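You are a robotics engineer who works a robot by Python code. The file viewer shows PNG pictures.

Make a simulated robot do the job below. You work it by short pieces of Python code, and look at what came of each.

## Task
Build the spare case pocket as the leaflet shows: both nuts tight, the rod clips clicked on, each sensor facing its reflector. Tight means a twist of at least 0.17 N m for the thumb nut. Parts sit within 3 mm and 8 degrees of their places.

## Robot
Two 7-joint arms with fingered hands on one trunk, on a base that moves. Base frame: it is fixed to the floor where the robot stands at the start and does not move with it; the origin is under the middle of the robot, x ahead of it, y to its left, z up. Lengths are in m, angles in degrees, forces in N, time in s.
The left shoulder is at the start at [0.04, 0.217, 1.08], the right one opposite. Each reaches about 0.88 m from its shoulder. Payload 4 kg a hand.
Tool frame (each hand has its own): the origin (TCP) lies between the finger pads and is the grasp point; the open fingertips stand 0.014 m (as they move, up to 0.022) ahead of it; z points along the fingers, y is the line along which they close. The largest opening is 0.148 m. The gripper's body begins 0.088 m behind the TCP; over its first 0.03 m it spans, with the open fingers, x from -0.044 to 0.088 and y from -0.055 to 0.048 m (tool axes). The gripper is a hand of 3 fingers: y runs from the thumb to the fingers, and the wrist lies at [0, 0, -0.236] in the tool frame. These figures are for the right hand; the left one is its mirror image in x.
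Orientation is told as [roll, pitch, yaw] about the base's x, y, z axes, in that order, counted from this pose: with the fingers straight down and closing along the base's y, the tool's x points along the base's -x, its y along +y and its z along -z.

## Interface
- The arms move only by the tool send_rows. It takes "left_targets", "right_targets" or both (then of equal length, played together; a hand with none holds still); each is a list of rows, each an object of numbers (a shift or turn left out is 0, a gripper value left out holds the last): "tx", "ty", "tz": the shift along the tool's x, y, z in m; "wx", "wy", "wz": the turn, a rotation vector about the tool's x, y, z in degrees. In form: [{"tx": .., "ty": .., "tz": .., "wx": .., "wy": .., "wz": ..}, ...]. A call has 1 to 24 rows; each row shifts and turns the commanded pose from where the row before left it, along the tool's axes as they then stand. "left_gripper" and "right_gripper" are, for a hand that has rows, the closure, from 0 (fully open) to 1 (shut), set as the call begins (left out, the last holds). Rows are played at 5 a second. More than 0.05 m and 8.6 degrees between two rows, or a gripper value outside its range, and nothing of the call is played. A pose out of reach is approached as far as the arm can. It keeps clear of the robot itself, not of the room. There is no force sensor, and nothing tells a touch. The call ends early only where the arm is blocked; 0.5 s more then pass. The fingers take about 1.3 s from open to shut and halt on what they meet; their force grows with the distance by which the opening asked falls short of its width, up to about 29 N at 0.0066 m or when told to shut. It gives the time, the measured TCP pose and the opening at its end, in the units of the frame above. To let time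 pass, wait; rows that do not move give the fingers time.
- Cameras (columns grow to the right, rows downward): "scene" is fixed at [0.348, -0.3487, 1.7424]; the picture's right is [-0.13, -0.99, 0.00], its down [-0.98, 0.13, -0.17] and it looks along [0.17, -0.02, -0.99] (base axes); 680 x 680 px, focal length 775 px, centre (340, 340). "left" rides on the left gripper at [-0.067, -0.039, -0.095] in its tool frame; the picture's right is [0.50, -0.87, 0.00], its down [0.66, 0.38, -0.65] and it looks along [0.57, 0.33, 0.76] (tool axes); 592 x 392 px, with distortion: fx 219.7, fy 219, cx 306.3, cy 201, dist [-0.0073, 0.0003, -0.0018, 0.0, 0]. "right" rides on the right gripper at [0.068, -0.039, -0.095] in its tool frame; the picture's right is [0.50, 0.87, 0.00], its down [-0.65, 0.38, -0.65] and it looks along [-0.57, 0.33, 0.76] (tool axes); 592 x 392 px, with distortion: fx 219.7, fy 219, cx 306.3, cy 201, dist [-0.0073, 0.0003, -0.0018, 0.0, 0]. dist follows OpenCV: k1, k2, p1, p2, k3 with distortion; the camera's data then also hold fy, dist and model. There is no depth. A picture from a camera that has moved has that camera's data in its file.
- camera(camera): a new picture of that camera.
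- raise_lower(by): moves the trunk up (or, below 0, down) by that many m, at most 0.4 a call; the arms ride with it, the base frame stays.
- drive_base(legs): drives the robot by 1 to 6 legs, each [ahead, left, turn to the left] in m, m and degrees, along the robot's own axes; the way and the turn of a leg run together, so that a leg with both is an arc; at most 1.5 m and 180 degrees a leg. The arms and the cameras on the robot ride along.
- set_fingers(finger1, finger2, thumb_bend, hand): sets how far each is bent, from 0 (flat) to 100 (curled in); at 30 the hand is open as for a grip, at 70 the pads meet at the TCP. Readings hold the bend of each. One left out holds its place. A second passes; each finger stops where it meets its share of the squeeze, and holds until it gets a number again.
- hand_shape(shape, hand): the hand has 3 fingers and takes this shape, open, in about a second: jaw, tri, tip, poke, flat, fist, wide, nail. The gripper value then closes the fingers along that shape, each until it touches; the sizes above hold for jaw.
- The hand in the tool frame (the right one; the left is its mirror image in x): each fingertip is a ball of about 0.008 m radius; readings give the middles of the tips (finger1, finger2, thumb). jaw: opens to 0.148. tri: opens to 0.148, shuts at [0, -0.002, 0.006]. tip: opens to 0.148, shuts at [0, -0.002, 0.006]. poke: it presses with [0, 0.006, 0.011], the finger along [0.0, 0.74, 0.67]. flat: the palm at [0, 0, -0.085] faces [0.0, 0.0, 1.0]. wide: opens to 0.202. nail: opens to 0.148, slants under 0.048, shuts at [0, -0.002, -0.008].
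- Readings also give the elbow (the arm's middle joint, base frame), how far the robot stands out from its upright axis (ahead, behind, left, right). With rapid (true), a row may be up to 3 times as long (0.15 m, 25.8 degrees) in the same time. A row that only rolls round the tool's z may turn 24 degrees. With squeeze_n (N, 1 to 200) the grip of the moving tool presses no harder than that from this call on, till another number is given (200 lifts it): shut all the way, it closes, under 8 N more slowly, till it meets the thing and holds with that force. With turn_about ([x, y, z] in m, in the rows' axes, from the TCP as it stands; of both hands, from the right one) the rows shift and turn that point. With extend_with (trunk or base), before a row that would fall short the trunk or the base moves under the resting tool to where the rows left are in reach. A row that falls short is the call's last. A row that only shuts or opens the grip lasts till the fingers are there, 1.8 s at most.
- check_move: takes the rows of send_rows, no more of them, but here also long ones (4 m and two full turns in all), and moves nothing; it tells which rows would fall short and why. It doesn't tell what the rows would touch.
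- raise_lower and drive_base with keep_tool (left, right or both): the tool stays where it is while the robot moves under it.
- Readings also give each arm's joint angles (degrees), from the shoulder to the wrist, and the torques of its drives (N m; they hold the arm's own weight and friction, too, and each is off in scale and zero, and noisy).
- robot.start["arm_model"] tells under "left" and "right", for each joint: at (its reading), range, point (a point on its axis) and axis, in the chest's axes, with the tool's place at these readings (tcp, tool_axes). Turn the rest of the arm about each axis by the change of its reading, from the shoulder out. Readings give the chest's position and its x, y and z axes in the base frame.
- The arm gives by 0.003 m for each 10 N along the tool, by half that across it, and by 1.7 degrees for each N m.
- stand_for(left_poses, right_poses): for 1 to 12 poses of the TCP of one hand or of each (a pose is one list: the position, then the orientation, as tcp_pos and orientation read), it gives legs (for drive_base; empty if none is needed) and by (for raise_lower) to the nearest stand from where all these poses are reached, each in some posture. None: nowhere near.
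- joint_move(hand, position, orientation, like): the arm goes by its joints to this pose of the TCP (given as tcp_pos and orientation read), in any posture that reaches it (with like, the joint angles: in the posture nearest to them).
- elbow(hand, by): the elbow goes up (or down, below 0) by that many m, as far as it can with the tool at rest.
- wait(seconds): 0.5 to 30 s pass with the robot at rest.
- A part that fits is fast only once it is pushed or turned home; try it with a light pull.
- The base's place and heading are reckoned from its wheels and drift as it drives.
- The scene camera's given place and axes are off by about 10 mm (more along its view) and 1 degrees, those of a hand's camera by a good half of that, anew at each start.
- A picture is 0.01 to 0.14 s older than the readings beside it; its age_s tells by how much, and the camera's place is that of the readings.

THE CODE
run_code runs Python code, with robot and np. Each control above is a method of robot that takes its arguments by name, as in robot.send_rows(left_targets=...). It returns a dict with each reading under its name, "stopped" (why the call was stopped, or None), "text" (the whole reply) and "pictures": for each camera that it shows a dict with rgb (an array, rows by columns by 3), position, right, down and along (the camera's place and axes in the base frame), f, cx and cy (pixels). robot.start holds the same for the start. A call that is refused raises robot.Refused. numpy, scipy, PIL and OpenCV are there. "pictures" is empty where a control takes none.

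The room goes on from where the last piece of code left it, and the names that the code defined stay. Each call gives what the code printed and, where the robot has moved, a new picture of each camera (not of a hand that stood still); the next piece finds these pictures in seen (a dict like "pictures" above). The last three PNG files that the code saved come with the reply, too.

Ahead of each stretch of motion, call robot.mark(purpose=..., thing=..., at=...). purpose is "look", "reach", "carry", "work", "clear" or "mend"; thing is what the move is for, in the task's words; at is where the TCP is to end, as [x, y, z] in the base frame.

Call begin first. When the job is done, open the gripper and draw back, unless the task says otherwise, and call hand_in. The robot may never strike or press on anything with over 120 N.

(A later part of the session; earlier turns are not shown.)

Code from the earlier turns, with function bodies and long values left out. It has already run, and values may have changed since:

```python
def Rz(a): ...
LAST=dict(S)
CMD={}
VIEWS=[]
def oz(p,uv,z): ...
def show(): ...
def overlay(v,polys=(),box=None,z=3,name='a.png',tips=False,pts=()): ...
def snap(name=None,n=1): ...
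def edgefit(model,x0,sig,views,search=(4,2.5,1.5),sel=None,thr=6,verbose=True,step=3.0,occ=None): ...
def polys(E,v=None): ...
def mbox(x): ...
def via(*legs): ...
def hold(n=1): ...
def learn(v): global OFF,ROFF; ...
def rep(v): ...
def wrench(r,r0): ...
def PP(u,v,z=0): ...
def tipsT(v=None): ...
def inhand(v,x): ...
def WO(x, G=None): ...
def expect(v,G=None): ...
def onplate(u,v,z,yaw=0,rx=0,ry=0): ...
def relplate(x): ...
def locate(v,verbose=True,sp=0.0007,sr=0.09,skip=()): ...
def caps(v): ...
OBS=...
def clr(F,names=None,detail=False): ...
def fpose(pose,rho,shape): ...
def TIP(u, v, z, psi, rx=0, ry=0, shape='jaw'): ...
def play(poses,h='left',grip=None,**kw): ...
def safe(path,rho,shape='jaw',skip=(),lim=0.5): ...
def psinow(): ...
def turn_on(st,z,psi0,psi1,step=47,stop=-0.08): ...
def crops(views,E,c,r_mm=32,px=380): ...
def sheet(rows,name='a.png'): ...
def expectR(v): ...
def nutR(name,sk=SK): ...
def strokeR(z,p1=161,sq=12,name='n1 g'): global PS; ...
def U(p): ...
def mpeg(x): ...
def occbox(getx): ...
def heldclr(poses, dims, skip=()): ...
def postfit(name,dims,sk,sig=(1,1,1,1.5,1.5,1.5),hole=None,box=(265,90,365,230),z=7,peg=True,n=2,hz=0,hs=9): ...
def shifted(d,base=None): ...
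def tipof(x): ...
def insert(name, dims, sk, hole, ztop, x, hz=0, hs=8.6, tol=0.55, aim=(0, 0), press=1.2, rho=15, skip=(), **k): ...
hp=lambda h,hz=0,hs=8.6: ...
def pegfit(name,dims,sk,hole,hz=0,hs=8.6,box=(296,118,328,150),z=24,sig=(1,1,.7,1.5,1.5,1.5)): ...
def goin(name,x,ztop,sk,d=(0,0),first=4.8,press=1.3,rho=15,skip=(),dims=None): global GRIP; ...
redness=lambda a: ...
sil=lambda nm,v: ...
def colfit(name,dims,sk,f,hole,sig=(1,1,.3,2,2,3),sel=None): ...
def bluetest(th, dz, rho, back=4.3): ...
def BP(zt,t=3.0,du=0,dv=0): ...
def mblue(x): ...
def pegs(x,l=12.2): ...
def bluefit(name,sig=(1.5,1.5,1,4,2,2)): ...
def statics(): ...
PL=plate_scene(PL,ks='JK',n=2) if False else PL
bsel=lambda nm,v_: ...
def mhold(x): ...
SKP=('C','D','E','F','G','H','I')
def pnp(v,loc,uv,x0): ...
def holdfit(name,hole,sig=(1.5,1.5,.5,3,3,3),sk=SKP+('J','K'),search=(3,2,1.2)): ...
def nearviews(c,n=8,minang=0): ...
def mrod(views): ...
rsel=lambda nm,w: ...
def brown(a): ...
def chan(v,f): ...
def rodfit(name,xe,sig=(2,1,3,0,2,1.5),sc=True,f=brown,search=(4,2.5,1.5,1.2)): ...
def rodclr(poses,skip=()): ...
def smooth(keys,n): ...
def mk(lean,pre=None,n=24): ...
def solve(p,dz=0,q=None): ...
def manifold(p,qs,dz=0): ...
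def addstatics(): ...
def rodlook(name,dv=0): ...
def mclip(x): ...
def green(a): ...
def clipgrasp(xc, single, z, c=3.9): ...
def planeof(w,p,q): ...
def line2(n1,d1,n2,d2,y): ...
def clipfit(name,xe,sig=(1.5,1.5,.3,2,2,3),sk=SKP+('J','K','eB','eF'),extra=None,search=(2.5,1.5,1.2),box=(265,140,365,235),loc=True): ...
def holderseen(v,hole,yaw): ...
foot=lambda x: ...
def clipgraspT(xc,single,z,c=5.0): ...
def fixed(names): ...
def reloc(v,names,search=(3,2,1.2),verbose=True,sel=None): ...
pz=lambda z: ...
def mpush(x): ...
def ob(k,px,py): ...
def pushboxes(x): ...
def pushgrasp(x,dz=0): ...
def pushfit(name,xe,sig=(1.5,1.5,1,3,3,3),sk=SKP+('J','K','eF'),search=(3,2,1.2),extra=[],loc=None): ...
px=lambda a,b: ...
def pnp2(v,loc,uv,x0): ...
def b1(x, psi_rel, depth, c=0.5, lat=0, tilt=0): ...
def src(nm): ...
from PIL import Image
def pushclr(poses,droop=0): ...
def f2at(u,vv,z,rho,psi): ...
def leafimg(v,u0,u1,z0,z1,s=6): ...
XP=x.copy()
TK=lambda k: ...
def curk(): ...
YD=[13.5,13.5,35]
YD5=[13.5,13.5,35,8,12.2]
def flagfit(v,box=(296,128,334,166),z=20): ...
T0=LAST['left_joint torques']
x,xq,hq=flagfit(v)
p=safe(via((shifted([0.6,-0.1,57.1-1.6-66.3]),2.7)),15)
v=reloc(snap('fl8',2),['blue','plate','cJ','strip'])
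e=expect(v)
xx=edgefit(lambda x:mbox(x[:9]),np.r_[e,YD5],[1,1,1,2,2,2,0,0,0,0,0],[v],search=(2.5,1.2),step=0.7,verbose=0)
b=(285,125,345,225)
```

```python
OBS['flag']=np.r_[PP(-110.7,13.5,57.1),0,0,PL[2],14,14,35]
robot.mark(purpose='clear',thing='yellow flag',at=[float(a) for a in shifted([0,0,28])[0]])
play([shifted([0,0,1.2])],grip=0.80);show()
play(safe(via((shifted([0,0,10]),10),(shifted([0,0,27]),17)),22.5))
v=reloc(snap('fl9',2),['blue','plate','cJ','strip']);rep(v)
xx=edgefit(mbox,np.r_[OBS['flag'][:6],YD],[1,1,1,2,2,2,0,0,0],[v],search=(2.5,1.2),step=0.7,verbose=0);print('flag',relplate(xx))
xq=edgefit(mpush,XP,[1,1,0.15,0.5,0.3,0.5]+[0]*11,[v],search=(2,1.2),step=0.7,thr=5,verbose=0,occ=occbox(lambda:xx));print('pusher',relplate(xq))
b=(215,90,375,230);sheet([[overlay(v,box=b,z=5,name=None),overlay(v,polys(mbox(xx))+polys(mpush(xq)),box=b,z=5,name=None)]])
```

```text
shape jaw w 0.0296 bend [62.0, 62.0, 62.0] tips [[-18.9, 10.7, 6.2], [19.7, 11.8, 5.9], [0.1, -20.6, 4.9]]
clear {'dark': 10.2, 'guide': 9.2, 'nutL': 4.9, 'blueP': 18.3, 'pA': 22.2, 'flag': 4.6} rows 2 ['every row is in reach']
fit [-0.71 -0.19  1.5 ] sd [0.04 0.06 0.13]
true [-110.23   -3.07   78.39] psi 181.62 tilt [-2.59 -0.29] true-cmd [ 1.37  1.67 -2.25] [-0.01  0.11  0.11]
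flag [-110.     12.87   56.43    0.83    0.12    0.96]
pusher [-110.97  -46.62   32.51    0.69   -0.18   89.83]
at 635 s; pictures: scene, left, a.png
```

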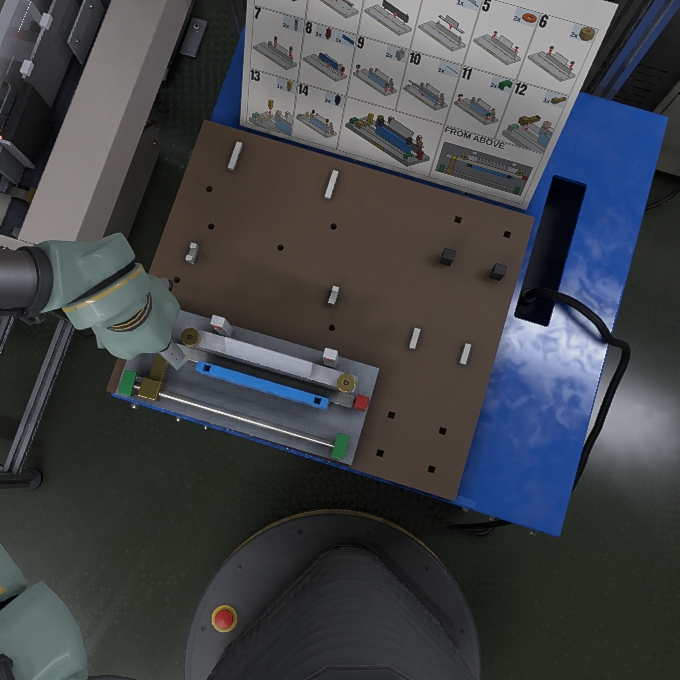

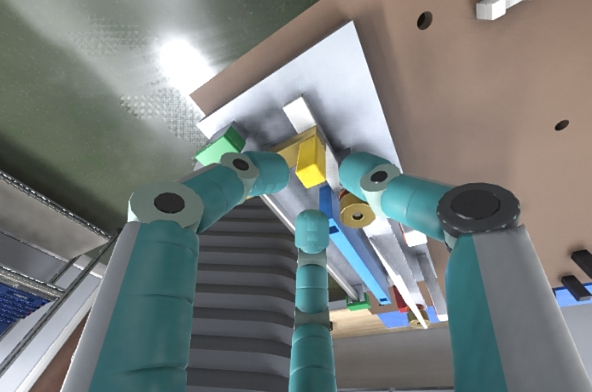

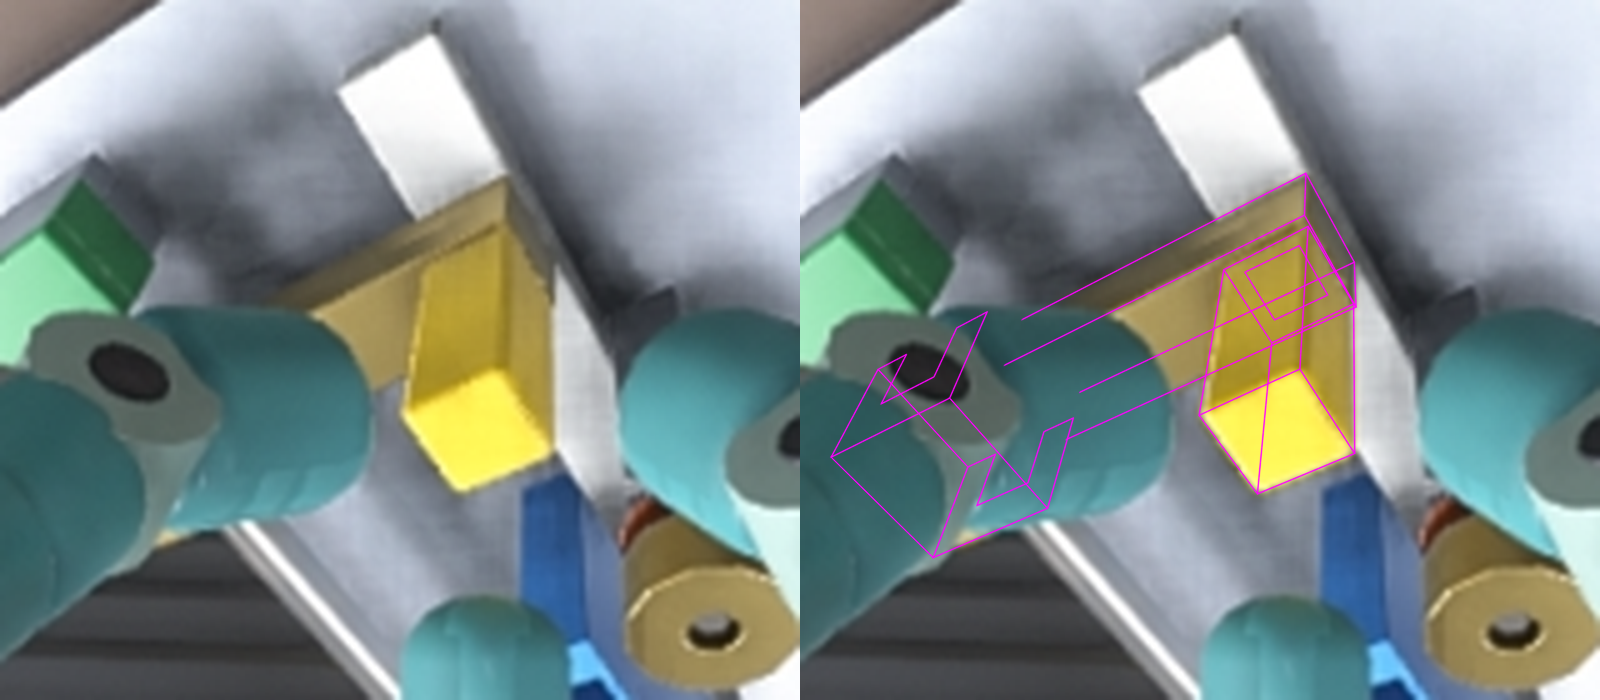

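```python
OFF=np.array([1.0,1.0,-1.0]);k0=curk();print(k0)
s1=OBS['s1'];print(s1)
keys=[k0,k0+[4,6,24,0.5,0,-2],np.r_[-70,45,116,-1,0,170],np.r_[40,130,112,0,0,145],np.r_[165,208,70,0,0,125],np.r_[s1[0],s1[1]+2.5,29,0,0,120+s1[5]]]
path=[TK(k) for k in smooth(keys,19)]
print(np.round([np.linalg.norm(b[0]-a[0])*1e3 for a,b in zip([CMD['left']]+path[:-1],path)],0))
safe(path,25)
robot.mark(purpose='reach',thing='sensor',at=[float(t) for t in path[-1][0]])
play(path,grip=0.76);show();print(LAST['left_joint angles'])
v=locate(snap('s10',3),skip=SKP+('J','K'));rep(v)
xs=edgefit(mbox,s1,[2,2,1,0,0,3,1,1,0],[v],search=(3,2,1.2),step=0.8,verbose=2)
b=(255,110,365,230)
sheet([[overlay(v,box=b,z=7,name=None),overlay(v,polys(mbox(xs)),box=b,z=7,name=None)]])
```

```text
[-110.5667   -3.9889   74.0412   -2.5668   -0.3626  181.536 ]
[200.85 223.3   13.5    0.     0.     1.3   16.    13.    31.  ]
[12. 13. 15. 23. 25. 25. 27. 29. 29. 29. 30. 31. 29. 27. 24. 20. 19. 16. 11.]
clear {'s1': 14.2, 'nutL': 10.4, 'flag': 17.1} rows 19 ['every row is in reach']
shape jaw w 0.0337 bend [60.0, 60.0, 61.0] tips [[-21.5, 13.1, 6.4], [22.6, 13.3, 6.5], [0.3, -25.5, 6.3]]
[63.9, 35.5, -96.3, 54.6, -115.5, 70.5, -28.4]
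s10 {'t2': 0.23, 't5': 0.08, 't6': 0.12, 't9': 0.76} eF(6)-0.04 eR(22)-0.05 eB(40)-0.10 eL(10)-0.01 d [ 0.38  0.43 -0.42] sd [0.09 0.08 0.15]
true [201.24 224.75  33.83] psi 121.44 tilt [ 0.22 -0.01] true-cmd [ 1.39 -0.05 -1.77] [0.24 0.02 0.17]
fit [201.   224.38  14.98   0.     0.     0.25  15.47  12.55  31.  ] sd [0.05 0.53 0.83 0.   0.   0.4  0.13 0.23 0.  ]
  s10:v-z+(19)-0.04 s10:v+z-(19)0.18 s10:v+z+(19)-0.95 s10:u-z+(15)0.07 s10:u+z+(15)-0.07 s10:u-v+(38)0.06 s10:u+v+(38)-0.18
at 640 s; pictures: scene, left, a.png
```

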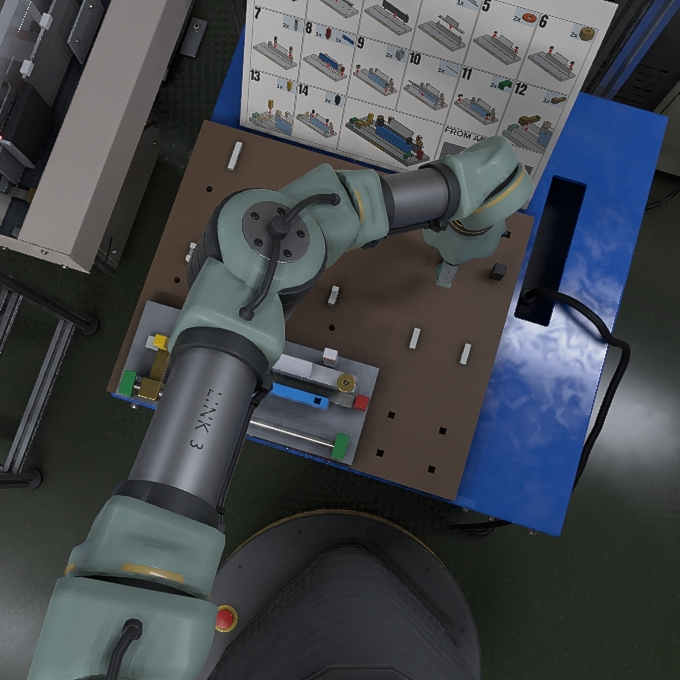

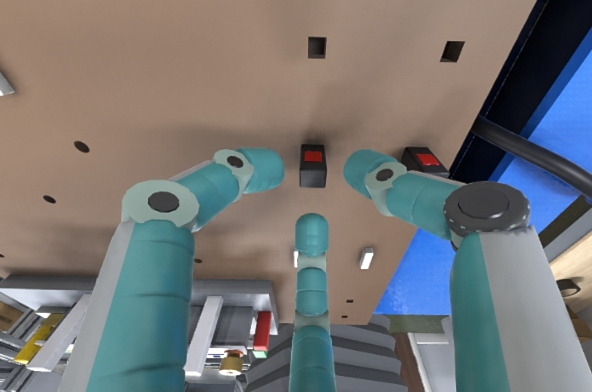

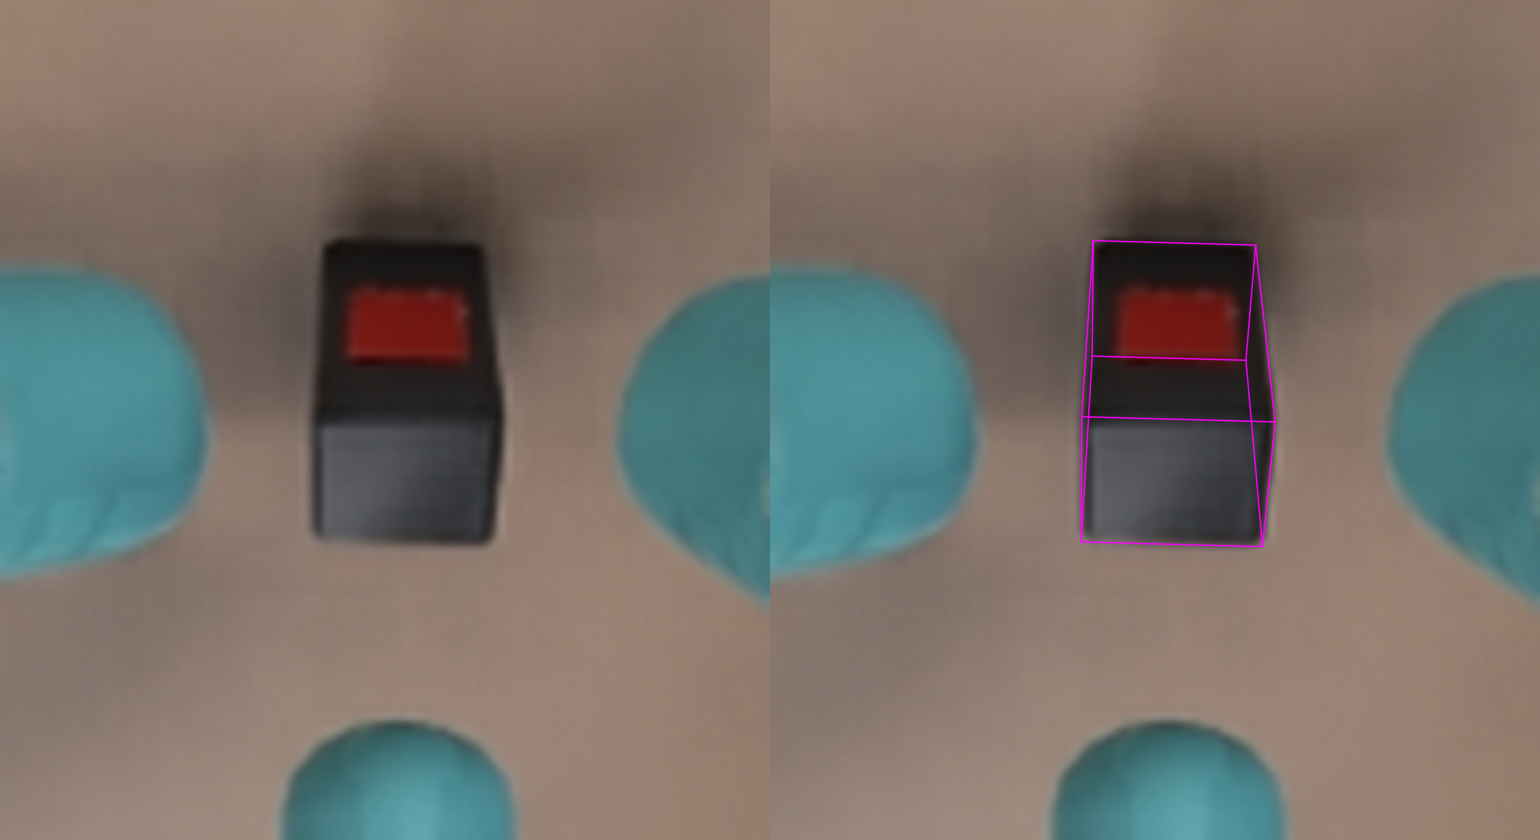

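```python
VN={w.get('name'):w for w in VIEWS}
ms=lambda y:mbox(np.r_[y[0],y[1],y[5]-17.35,0,0,y[2],y[3],y[4],y[5]])
vs=[v,VN['pb3'],VN['pb1'],VN['push up']]
y1=edgefit(ms,[201,223.5,0.5,15.6,12.3,31],[1,1,2,1,1,1.5],vs,search=(2,1.2),step=0.8,verbose=1)
y2=edgefit(ms,[270.8,224,0.5,15.6,12.3,31],[1,1,2,1,1,1.5],vs,search=(2,1.2),step=0.8,verbose=1)
sheet([crops(vs,ms(y1),[201,223.5,0],26),crops(vs,ms(y2),[271,224,0],26)])
```

```text
fit [201.13 223.69   1.05  15.31  12.75  31.25] sd [0.03 0.04 0.28 0.05 0.07 0.04]
fit [271.12 224.29   0.4   14.87  13.06  31.6 ] sd [0.04 0.05 0.52 0.08 0.1  0.04]
at 640 s; pictures: a.png
```

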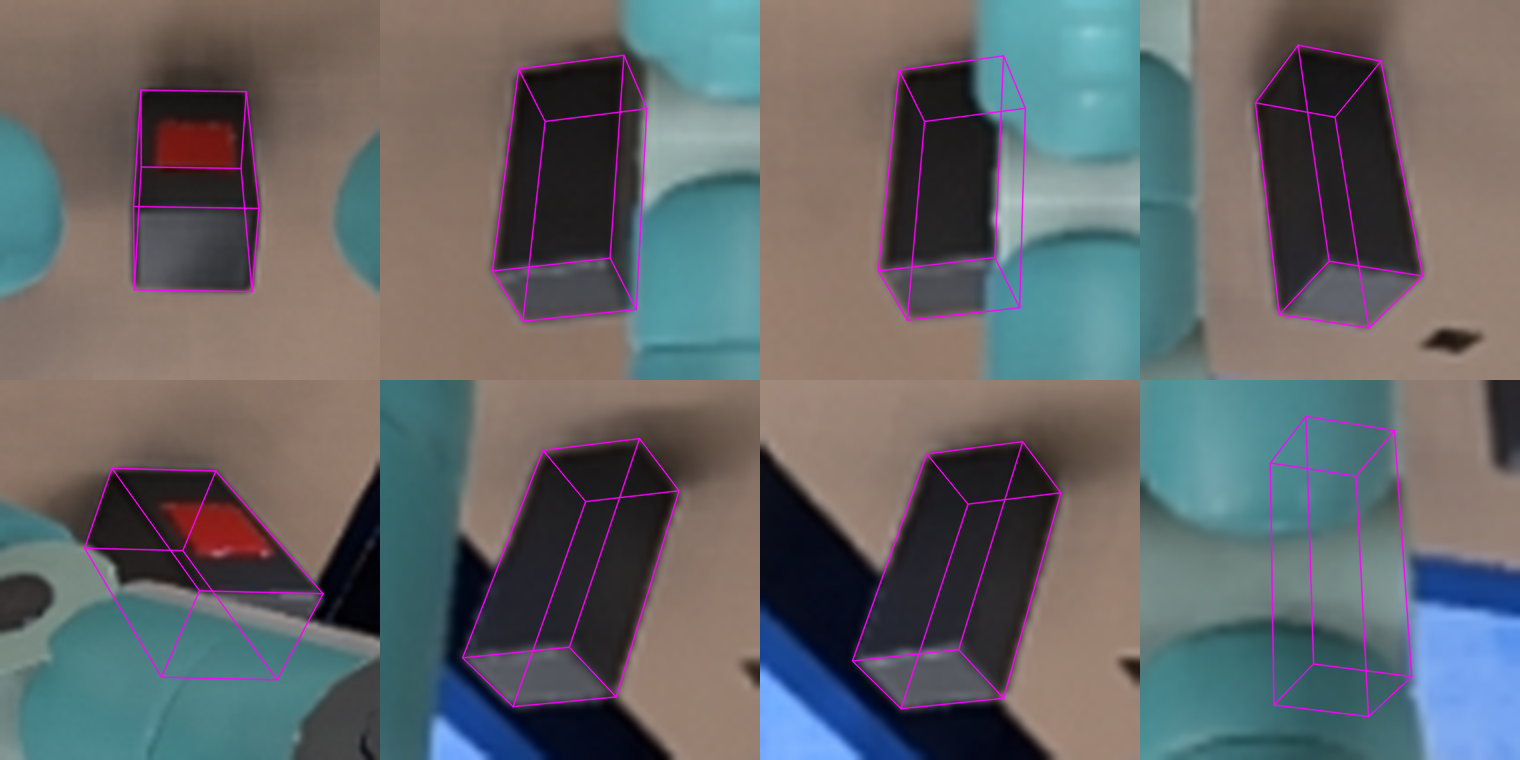

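```python
learn(v);OFF=np.array([1.2,0.3,-1.3]);SD=[15.4,12.8,31.3];SD5=SD+[8,12.2]
OBS['s1']=np.r_[y1[:2],14,0,0,0.8,SD];OBS['s2']=np.r_[y2[:2],14,0,0,0.5,SD]
gq=TIP(y1[0],y1[1]+2.3,14-7.5,120.7)
p=safe(via((shifted([0,0,11],gq),13),(gq,5.5)),24)
robot.mark(purpose='reach',thing='sensor',at=[float(t) for t in gq[0]])
play(p,grip=0.79);play(hold(1),grip=1.0,squeeze_n=10);show()
v=locate(snap('s11',2),skip=SKP+('J','K'));rep(v)
x=edgefit(mbox,OBS['s1'],[1,1,0.4,2,2,2,0,0,0],[v],search=(3.5,2,1.2),step=0.8,verbose=2)
b=(265,120,365,230)
sheet([[overlay(v,box=b,z=8,name=None),overlay(v,polys(mbox(x)),box=b,z=8,name=None)]]);print(inhand(v,x)[0],tipsT(v))
```

```text
clear {'s1': 7.2} rows 3 ['every row is in reach']
shape jaw w 0.0149 bend [66.0, 67.0, 66.0] tips [[-13.3, 7.9, 4.2], [11.4, 7.7, 6.4], [0.4, -15.2, 5.5]]
s11 {'t2': 0.18, 't5': 0.15, 't6': 0.23, 't9': 0.8} eF(4)-0.01 eR(23)-0.09 eB(37)-0.02 eL(7)-0.01 d [-0.37  0.39  1.09] sd [0.08 0.06 0.13]
true [200.97 226.27  11.  ] psi 120.59 tilt [-0.25 -0.05] true-cmd [ 1.05  0.58 -2.4 ] [-0.02 -0.03  0.05]
fit [200.61 223.5   14.41   1.57  -1.05   2.05  15.4   12.8   31.3 ] sd [0.07 0.28 0.33 0.55 1.34 0.92 0.   0.   0.  ]
  s11:v+z-(4)-0.03 s11:v+z+(19)0.01 s11:u-z+(11)-1.07 s11:u+z+(9)-0.00 s11:u-v+(1)-0.40 s11:u+v+(3)0.48
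[ 2.2129  1.7231 -3.4006] [[187.4 233.7   6.8]
 [200.2 212.5   4.7]
 [214.3 233.6   5.5]]
at 642 s; pictures: scene, left, a.png
```

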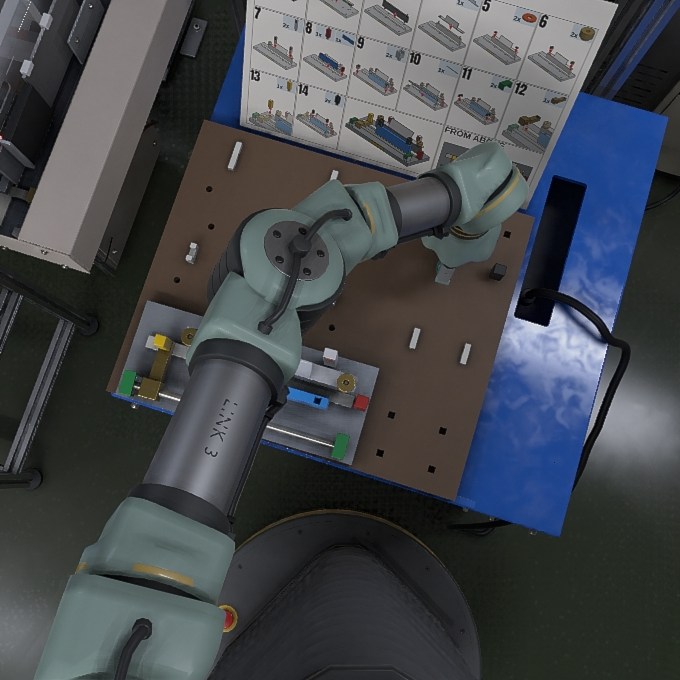

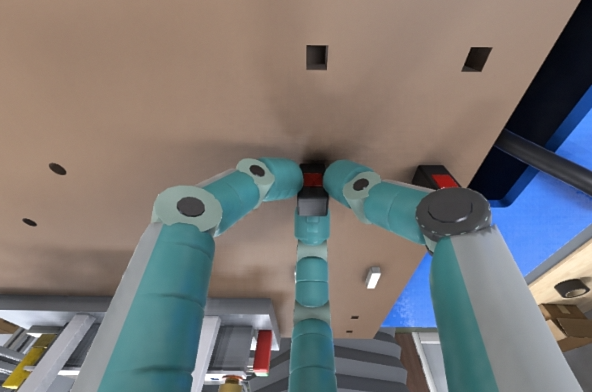

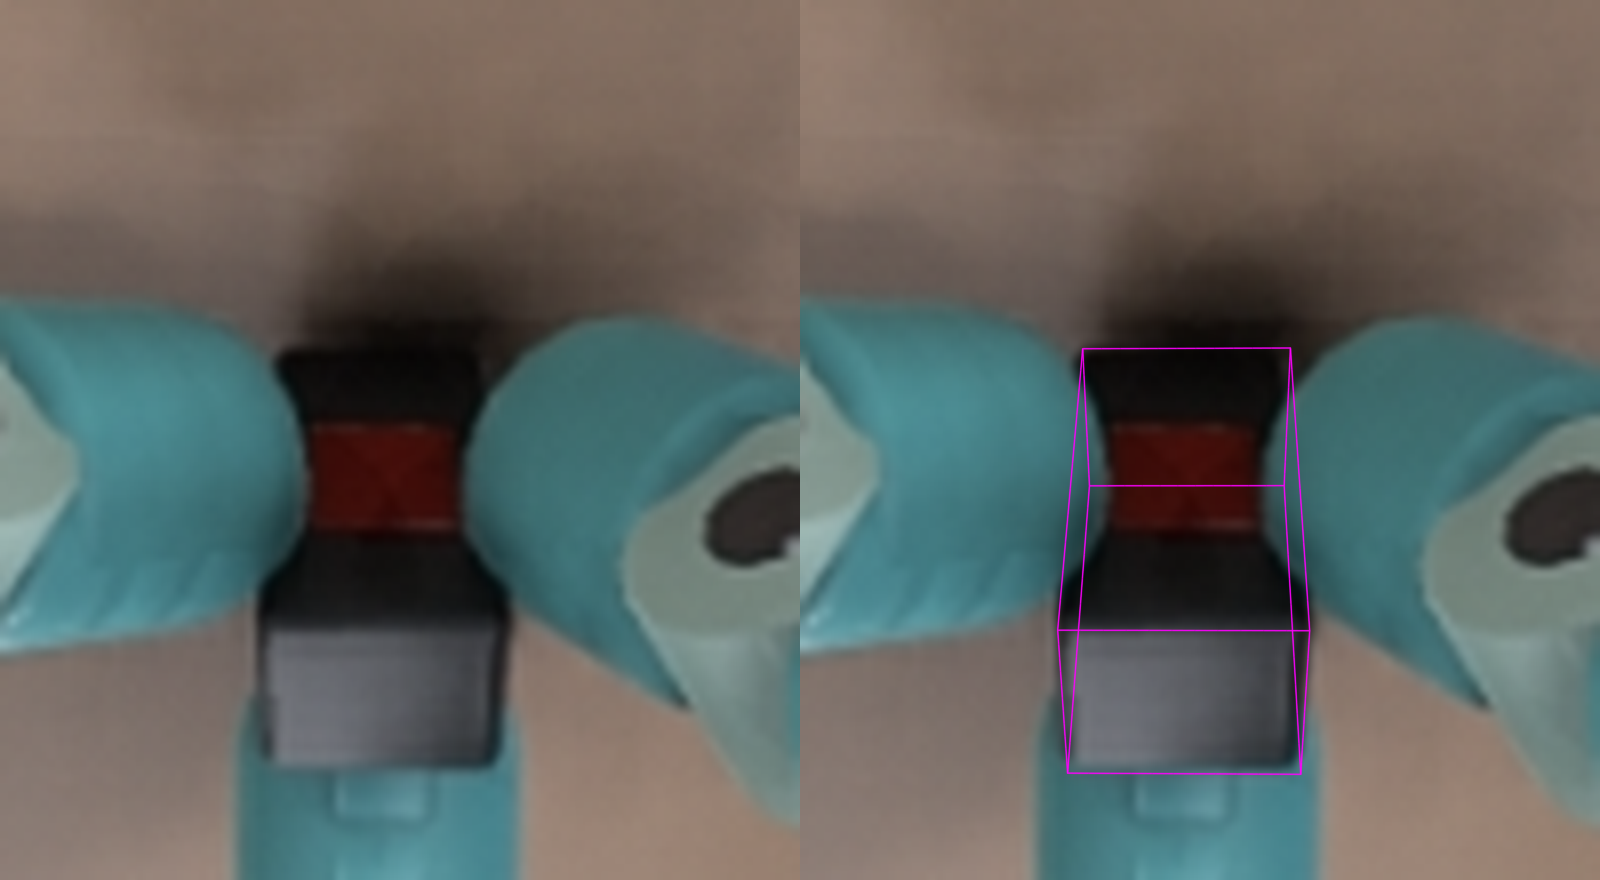

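```python
GRIP=inhand(v,np.r_[x[:3],0.6,-0.3,1.5]);OBS.pop('s1')
t=shifted([0,0,27])
robot.mark(purpose='carry',thing='sensor',at=[float(a) for a in t[0]])
play(via((shifted([0,0,4]),4),(shifted([0,0,15]),5.5),(t,12)));show()
v=locate(snap('s12',3),skip=SKP+('J','K'));rep(v);xe=np.r_[expect(v),SD5]
x=edgefit(mpeg,xe,[1,1,0.4,2,2,2,0,0,0,0,0],[v],search=(2.5,1.2),step=0.8,verbose=2,occ=occbox(lambda:xe))
b=(280,135,350,225)
sheet([[overlay(v,box=b,z=11,name=None),overlay(v,polys(mpeg(x)),box=b,z=11,name=None)]]);print(xe[:6].round(2),inhand(v,x)[0],tipsT(v))
```

```text
shape jaw w 0.015 bend [66.0, 67.0, 66.0] tips [[-13.3, 7.9, 4.2], [11.4, 7.7, 6.4], [0.4, -15.2, 5.5]]
s12 {'t2': 0.32, 't5': 0.1, 't6': 0.25, 't9': 0.69} eF(7)-0.12 eR(22)-0.11 eB(43)-0.13 eL(12)-0.02 d [-0.17 -0.84  0.35] sd [0.1  0.08 0.18]
true [199.97 226.05  39.07] psi 120.62 tilt [-0.13  0.  ] true-cmd [ 0.04  0.37 -1.33] [0.11 0.02 0.09]
fit [199.55 223.8   43.15   1.84   0.45   1.37  15.4   12.8   31.3    8.    12.2 ] sd [0.05 0.24 0.29 0.17 0.15 0.57 0.   0.   0.   0.   0.  ]
  s12:v+z-(10)-0.27 s12:v+z+(19)0.08 s12:u-z+(8)0.40 s12:u+z+(10)-0.12 s12:u-v+(1)-0.13 s12:u+v+(8)0.04 s12:pv+z-(9)0.16 s12:pu-v+(4)0.67 s12:pu+v+(4)-0.39
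[199.61 223.28  42.48   0.73  -0.25   1.54] [ 1.7355  1.5149 -4.0735] [[186.4 233.5  34.9]
 [199.1 212.3  32.7]
 [213.2 233.4  33.6]]
at 643 s; pictures: scene, left, a.png
```

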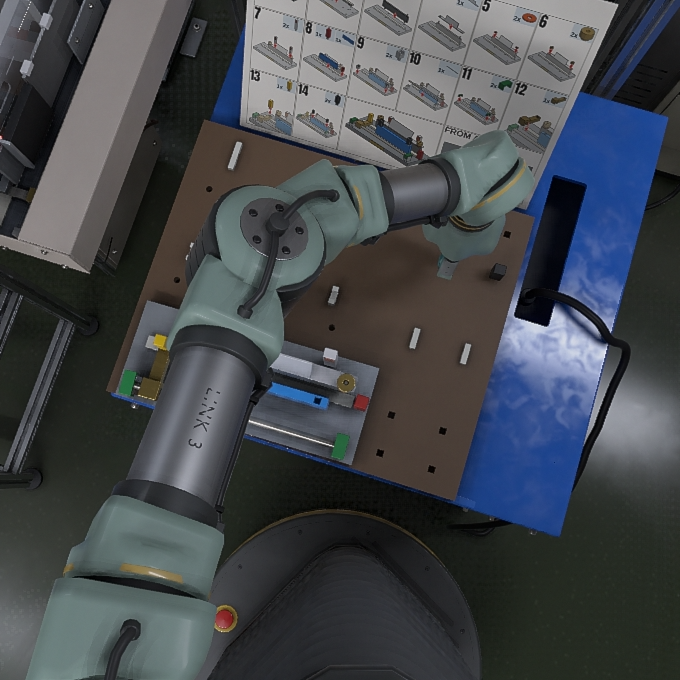

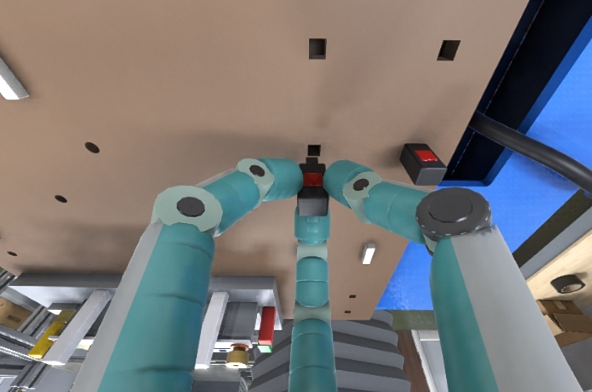

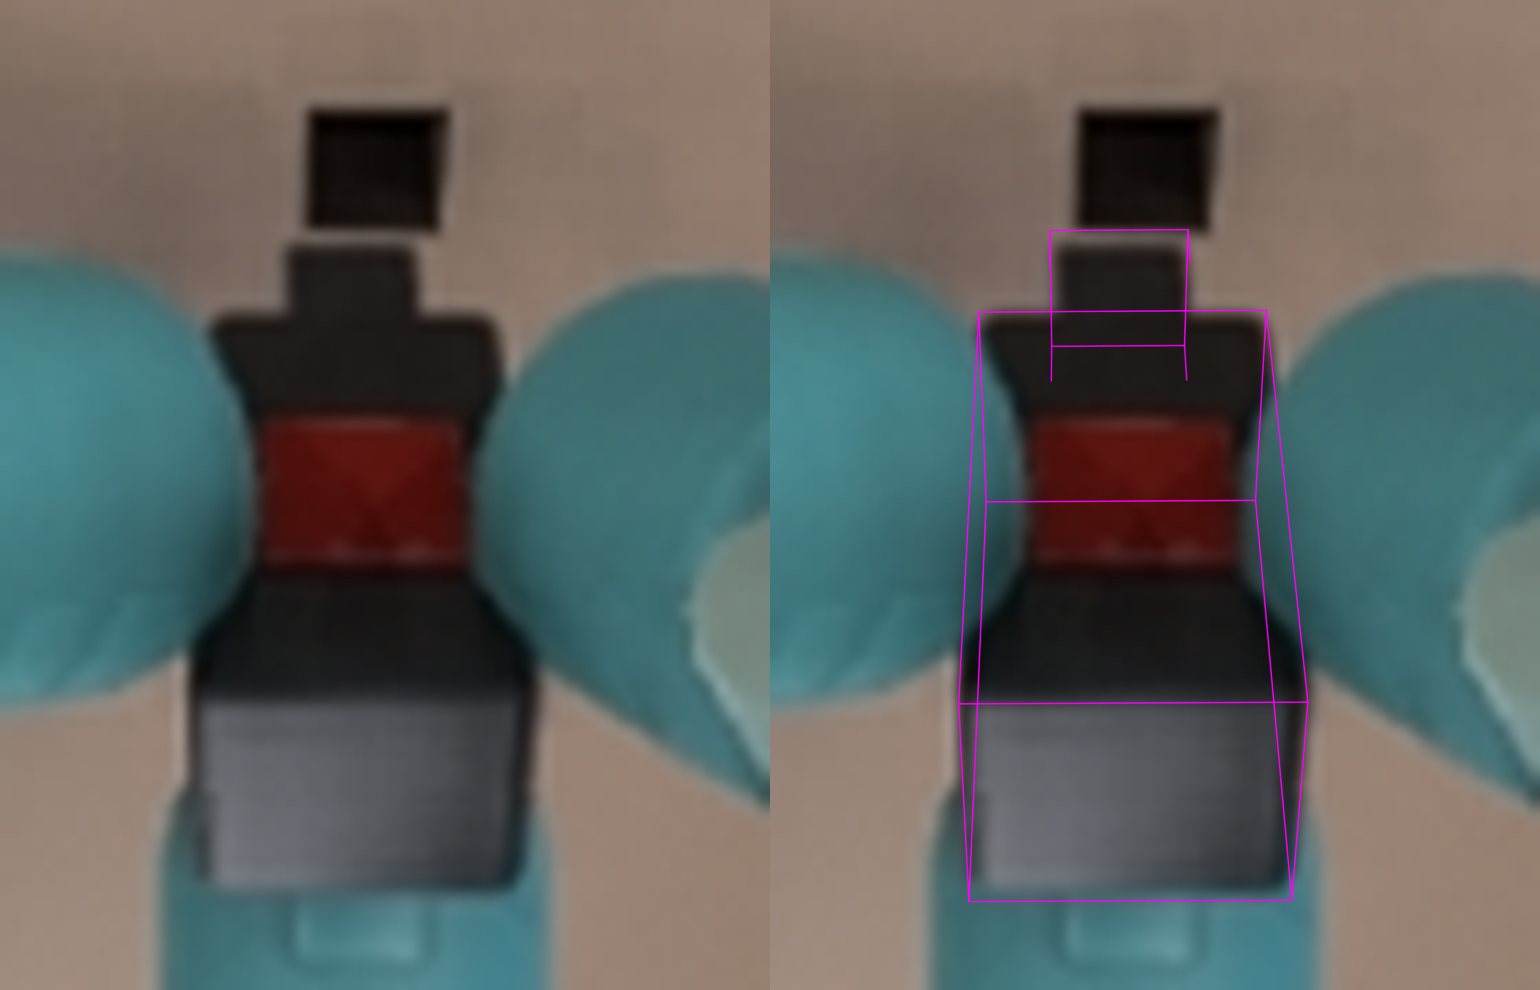

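```python
def mhole(y,z=-17.35):
    R=Rz(y[2]);c=np.r_[y[:2],z];Z=np.array([0,0,1.]);P=[c+R@np.array([a*y[3]/2,b*y[3]/2,0]) for a,b in((-1,-1),(1,-1),(1,1),(-1,1))]
    return [(P[i],P[(i+1)%4],Z,Z,'h%d'%i) for i in range(4)]
cq=np.array([(308,105),(450,107),(440,233),(306,228)])/11-.5+np.array(b[:2]);pts=np.array([oz(v,q,-17.35) for q in cq]);print(pts.round(2),pts.mean(0))
yh=edgefit(mhole,[201.1,223.7,0.5,8.6],[1,1,2,0.5],[v],search=(1.0,0.7),step=0.7,verbose=2)
v11=VN['s11'] if 's11' in VN else [w for w in VIEWS if w.get('name')=='s11'][0]
print('tip in hand if centred in the hole at the grasp',inhand(v11,np.r_[yh[:2],-17.35-12.2+0.4,0,0,0])[0].round(2))
xe2=xe.copy()
x=edgefit(mpeg,xe2,[1,1,0.3,1,1,1.5,0,0,0,0,0],[v],search=(0.9,0.8),step=0.8,verbose=2,occ=occbox(lambda:xe));print('tip in hand',inhand(v,np.r_[tipof(x),0,0,0])[0].round(2),tipof(x))
sheet([[overlay(v11,box=b,z=8,name=None),overlay(v,box=b,z=8,name=None),overlay(v,polys(mpeg(x))+polys(mhole(yh)),box=b,z=8,name=None)]])
```

```text
[[196.6 228.4 -17.3]
 [205.6 228.5 -17.3]
 [205.5 219.5 -17.3]
 [196.6 219.6 -17.3]] [201.075 224.    -17.3  ]
fit [201.04 223.94  -0.12   8.69] sd [0.05 0.05 0.9  0.07]
  s12:h0(12)0.08 s12:h1(12)-0.08 s12:h2(12)0.09 s12:h3(12)-0.07
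tip in hand if centred in the hole at the grasp [ 1.87  1.07 40.16]
fit [199.6  223.66  43.03   0.46   0.11   2.53  15.4   12.8   31.3    8.    12.2 ] sd [0.05 0.2  0.24 0.15 0.12 0.6  0.   0.   0.   0.   0.  ]
  s12:v+z-(6)0.60 s12:v+z+(19)-0.03 s12:u-z+(6)0.41 s12:u+z+(11)-0.04 s12:u-v+(1)-0.12 s12:u+v+(8)0.15 s12:pv+z-(10)-0.07 s12:pu-v+(4)0.18 s12:pu+v+(4)-0.50
tip in hand [ 1.45  1.39 39.54] [199.5048 224.0111  -0.4686]
at 643 s; pictures: a.png
```

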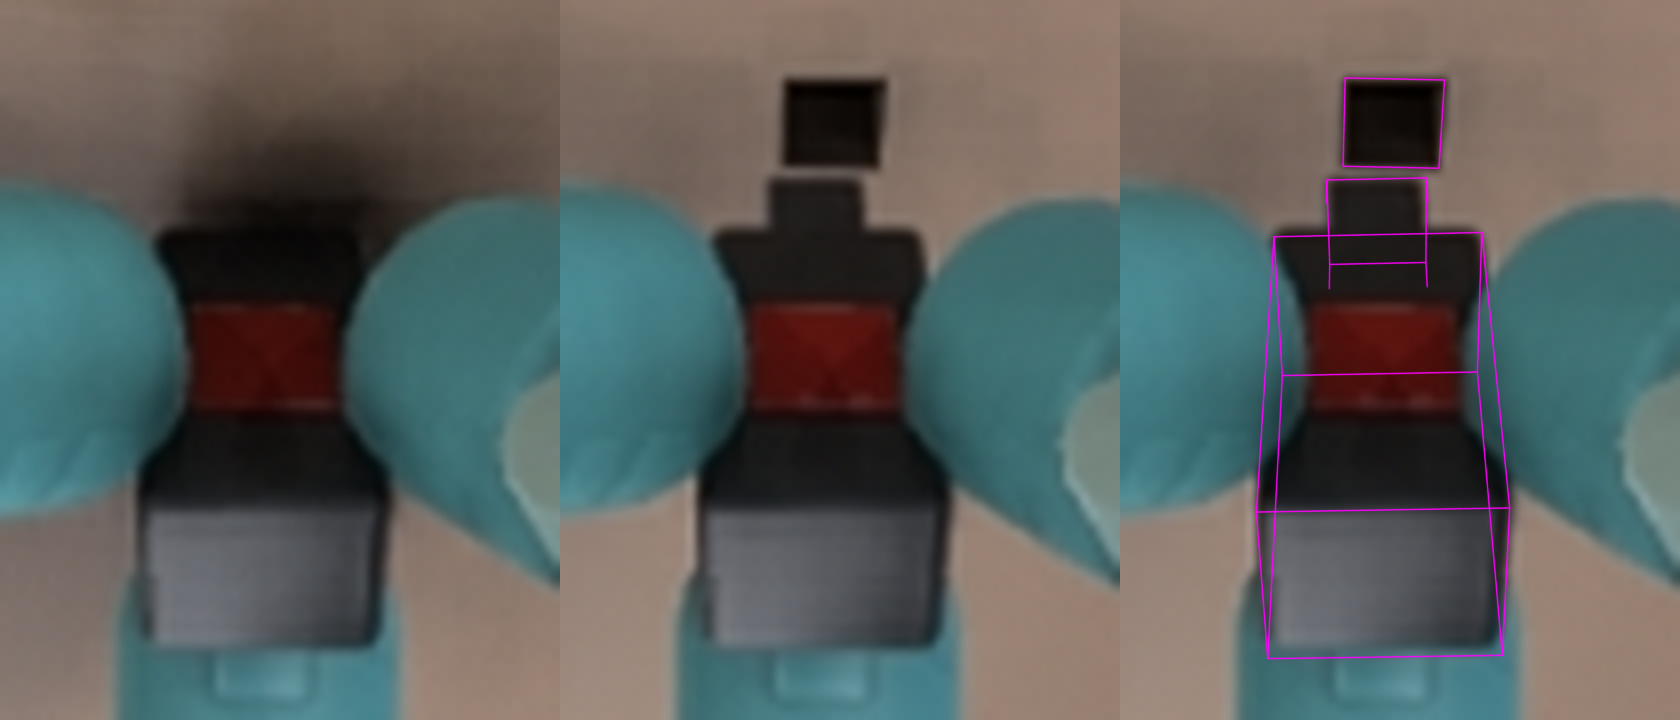

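```python
x=np.r_[199.6,223.55,42.8,0.6,0,1.3,SD5];GRIP=inhand(v,x);print('tip in hand',inhand(v,np.r_[tipof(x),0,0,0])[0].round(2))
OFF=np.array([0.7,0.6,-1.2])
h1=onplate(97,-1.5,44.6+43.5+6.5,0)
keys=[x[:6],np.r_[194,210,84,0.4,0,1.3],np.r_[160,130,128,0,0,1.3],np.r_[112,28,136,0,0,1.3],np.r_[h1[0]+1,h1[1]+4,116,0,0,1.3],h1]
path=[WO(k) for k in smooth(keys,17)]
print(np.round([np.linalg.norm(b[0]-a[0])*1e3 for a,b in zip([CMD['left']]+path[:-1],path)],0))
heldclr(path,[15.4,12.8,43.5]);safe(path,16)
for r in(16,19,20):print(r,clr(fpose(WO(onplate(97,-1.5,75.9)),r,'jaw'),['nutR','guide','flange','rH'],True))
robot.mark(purpose='carry',thing='sensor',at=[float(a) for a in path[-1][0]])
play(path);show();print(LAST['left_joint angles'])
v=locate(snap('s13',3),skip=SKP+('J','K'));rep(v)
Image.fromarray(v['rgb']).crop((200,40,440,260)).resize((1200,1100),Image.LANCZOS).save('a.png')
```

```text
tip in hand [ 1.49  1.32 39.77]
[10. 14. 15. 16. 20. 25. 26. 25. 25. 26. 25. 23. 21. 21. 14. 12. 10.]
held {'nutR': 12.3, 'blueP': 6.5}
clear {'flange': 13.3, 'nutR': 13.6} rows 17 ['every row is in reach']
16 {'flange': [5.8, 36.2, 28.1], 'guide': [14.0, 32.7, 14.4], 'nutR': [22.8, 27.3, -0.4], 'rH': [29.0, 56.1, 31.0]}
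19 {'flange': [4.6, 38.9, 29.8], 'guide': [13.2, 35.4, 13.6], 'nutR': [25.1, 30.0, -1.9], 'rH': [28.8, 59.1, 30.5]}
20 {'flange': [4.2, 39.7, 30.4], 'guide': [12.9, 36.4, 13.4], 'nutR': [25.8, 30.9, -2.4], 'rH': [28.8, 60.1, 30.4]}
shape jaw w 0.0147 bend [66.0, 67.0, 66.0] tips [[-13.3, 7.9, 4.2], [11.4, 7.7, 6.4], [0.4, -15.2, 5.5]]
[61.6, 66.8, -105.3, 124.3, -145.8, 75.7, 14.0]
s13 {'t7': 0.22, 't10': 0.21} eF(16)-0.07 eR(19)0.01 eB(63)0.00 eL(8)-0.07 d [-0.02  0.57 -0.96] sd [0.22 0.14 0.22]
true [ 96.39 -12.62  91.87] psi 120.56 tilt [-1.02  0.07] true-cmd [-0.67  1.16 -0.18] [-0.06  0.1   0.1 ]
at 647 s; pictures: scene, left, a.png
```

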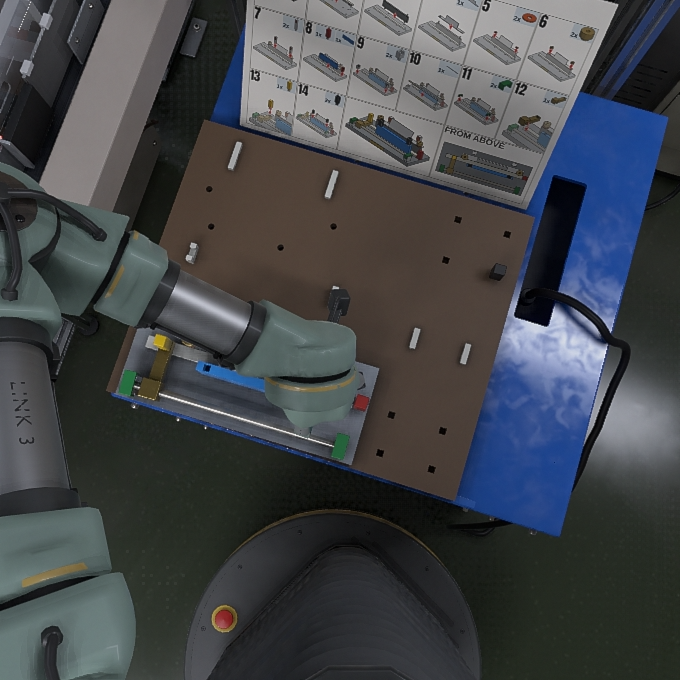

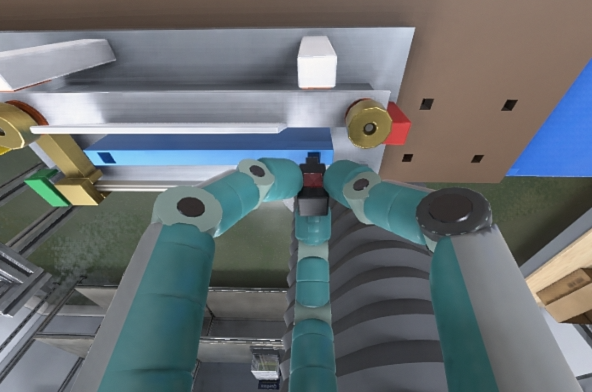

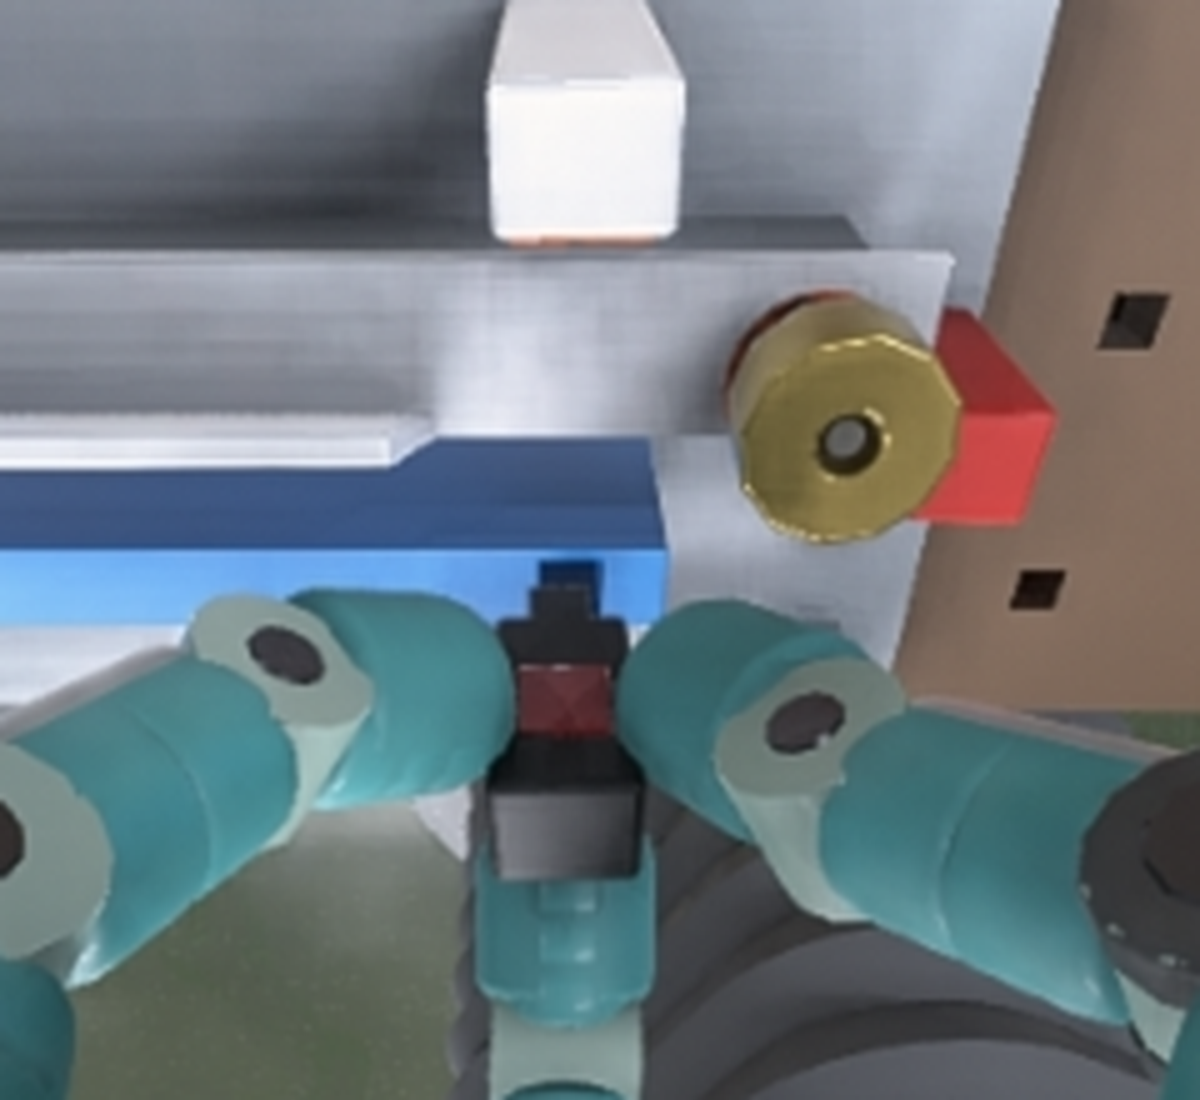

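```python
def senfit(v,hole,box=(298,144,328,174),z=25,rl=True):
    xe=np.r_[expect(v),SD5]
    x=edgefit(mpeg,xe,[0.7,0.7,0.15,1,1,1,0,0,0,0,0],[v],search=(1.2,0.9),step=0.7,verbose=0,occ=occbox(lambda:xe))
    def occ(X,cam,w):return occbox(lambda:x)(X,cam,w)|occbox(lambda:np.r_[x[:6],8,8,43.5])(X,cam,w)
    h0=PP(*hole,44.6);yh=edgefit(lambda y:mhole(y,44.6),[h0[0],h0[1],PL[2],8.6],[0.7,0.7,0.3,0.05],[v],search=(1.5,0.9),step=0.6,verbose=0,thr=4,occ=occ)
    t=tipof(x);print('expect',relplate(xe),'tip',relplate(np.r_[tipof(xe),0,0,0])[:3],'\nfit   ',relplate(x),'tip',relplate(np.r_[t,0,0,0])[:3],'\nsocket',relplate(np.r_[yh[:2],44.6,0,0,yh[2]]),'socket-tip',(np.r_[yh[:2],44.6]-t).round(2))
    sheet([[overlay(v,box=box,z=z,name=None),overlay(v,polys(mpeg(x))+polys(mhole(yh,44.6)),box=box,z=z,name=None)]]);return x,yh
v=reloc(v,['blue','plate','rH']);rep(v)
x,yh=senfit(v,(97,-1.5))
def nutclr(pose,rho,n='nutR'):
    c=OBS[n];o=[]
    for f in fpose(pose,rho,'jaw'):
        r=np.hypot(f[:,0]-c[0],f[:,1]-c[1])-11.2;h=f[:,2]-65;o.append(round(float((np.hypot(np.maximum(r,0),np.maximum(h,0))-f[:,3]).min()),1))
    return o
for r in(16,18.5,20):print(r,nutclr(WO(onplate(97,-1.5,75.0)),r))
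```

```text
fit [-0.16 -0.89  1.34] sd [0.02 0.04 0.08]
true [ 96.57 -12.3   91.49] psi 120.59 tilt [-1.07  0.21] true-cmd [-0.49  1.48 -0.55] [-0.1   0.24  0.12]
expect [95.84 -0.57 95.26 -0.33  0.23 -0.04] tip [95.67 -0.83 51.77] 
fit    [95.98 -0.64 95.24  0.54  0.59  0.34] tip [95.53 -0.24 51.74] 
socket [96.93 -1.41 44.6   0.    0.   -0.06] socket-tip [ 1.43 -1.14 -7.14]
16 [25.6, 31.1, 2.2]
18.5 [27.1, 33.3, 0.3]
20 [28.0, 34.6, -0.7]
at 647 s; pictures: a.png
```

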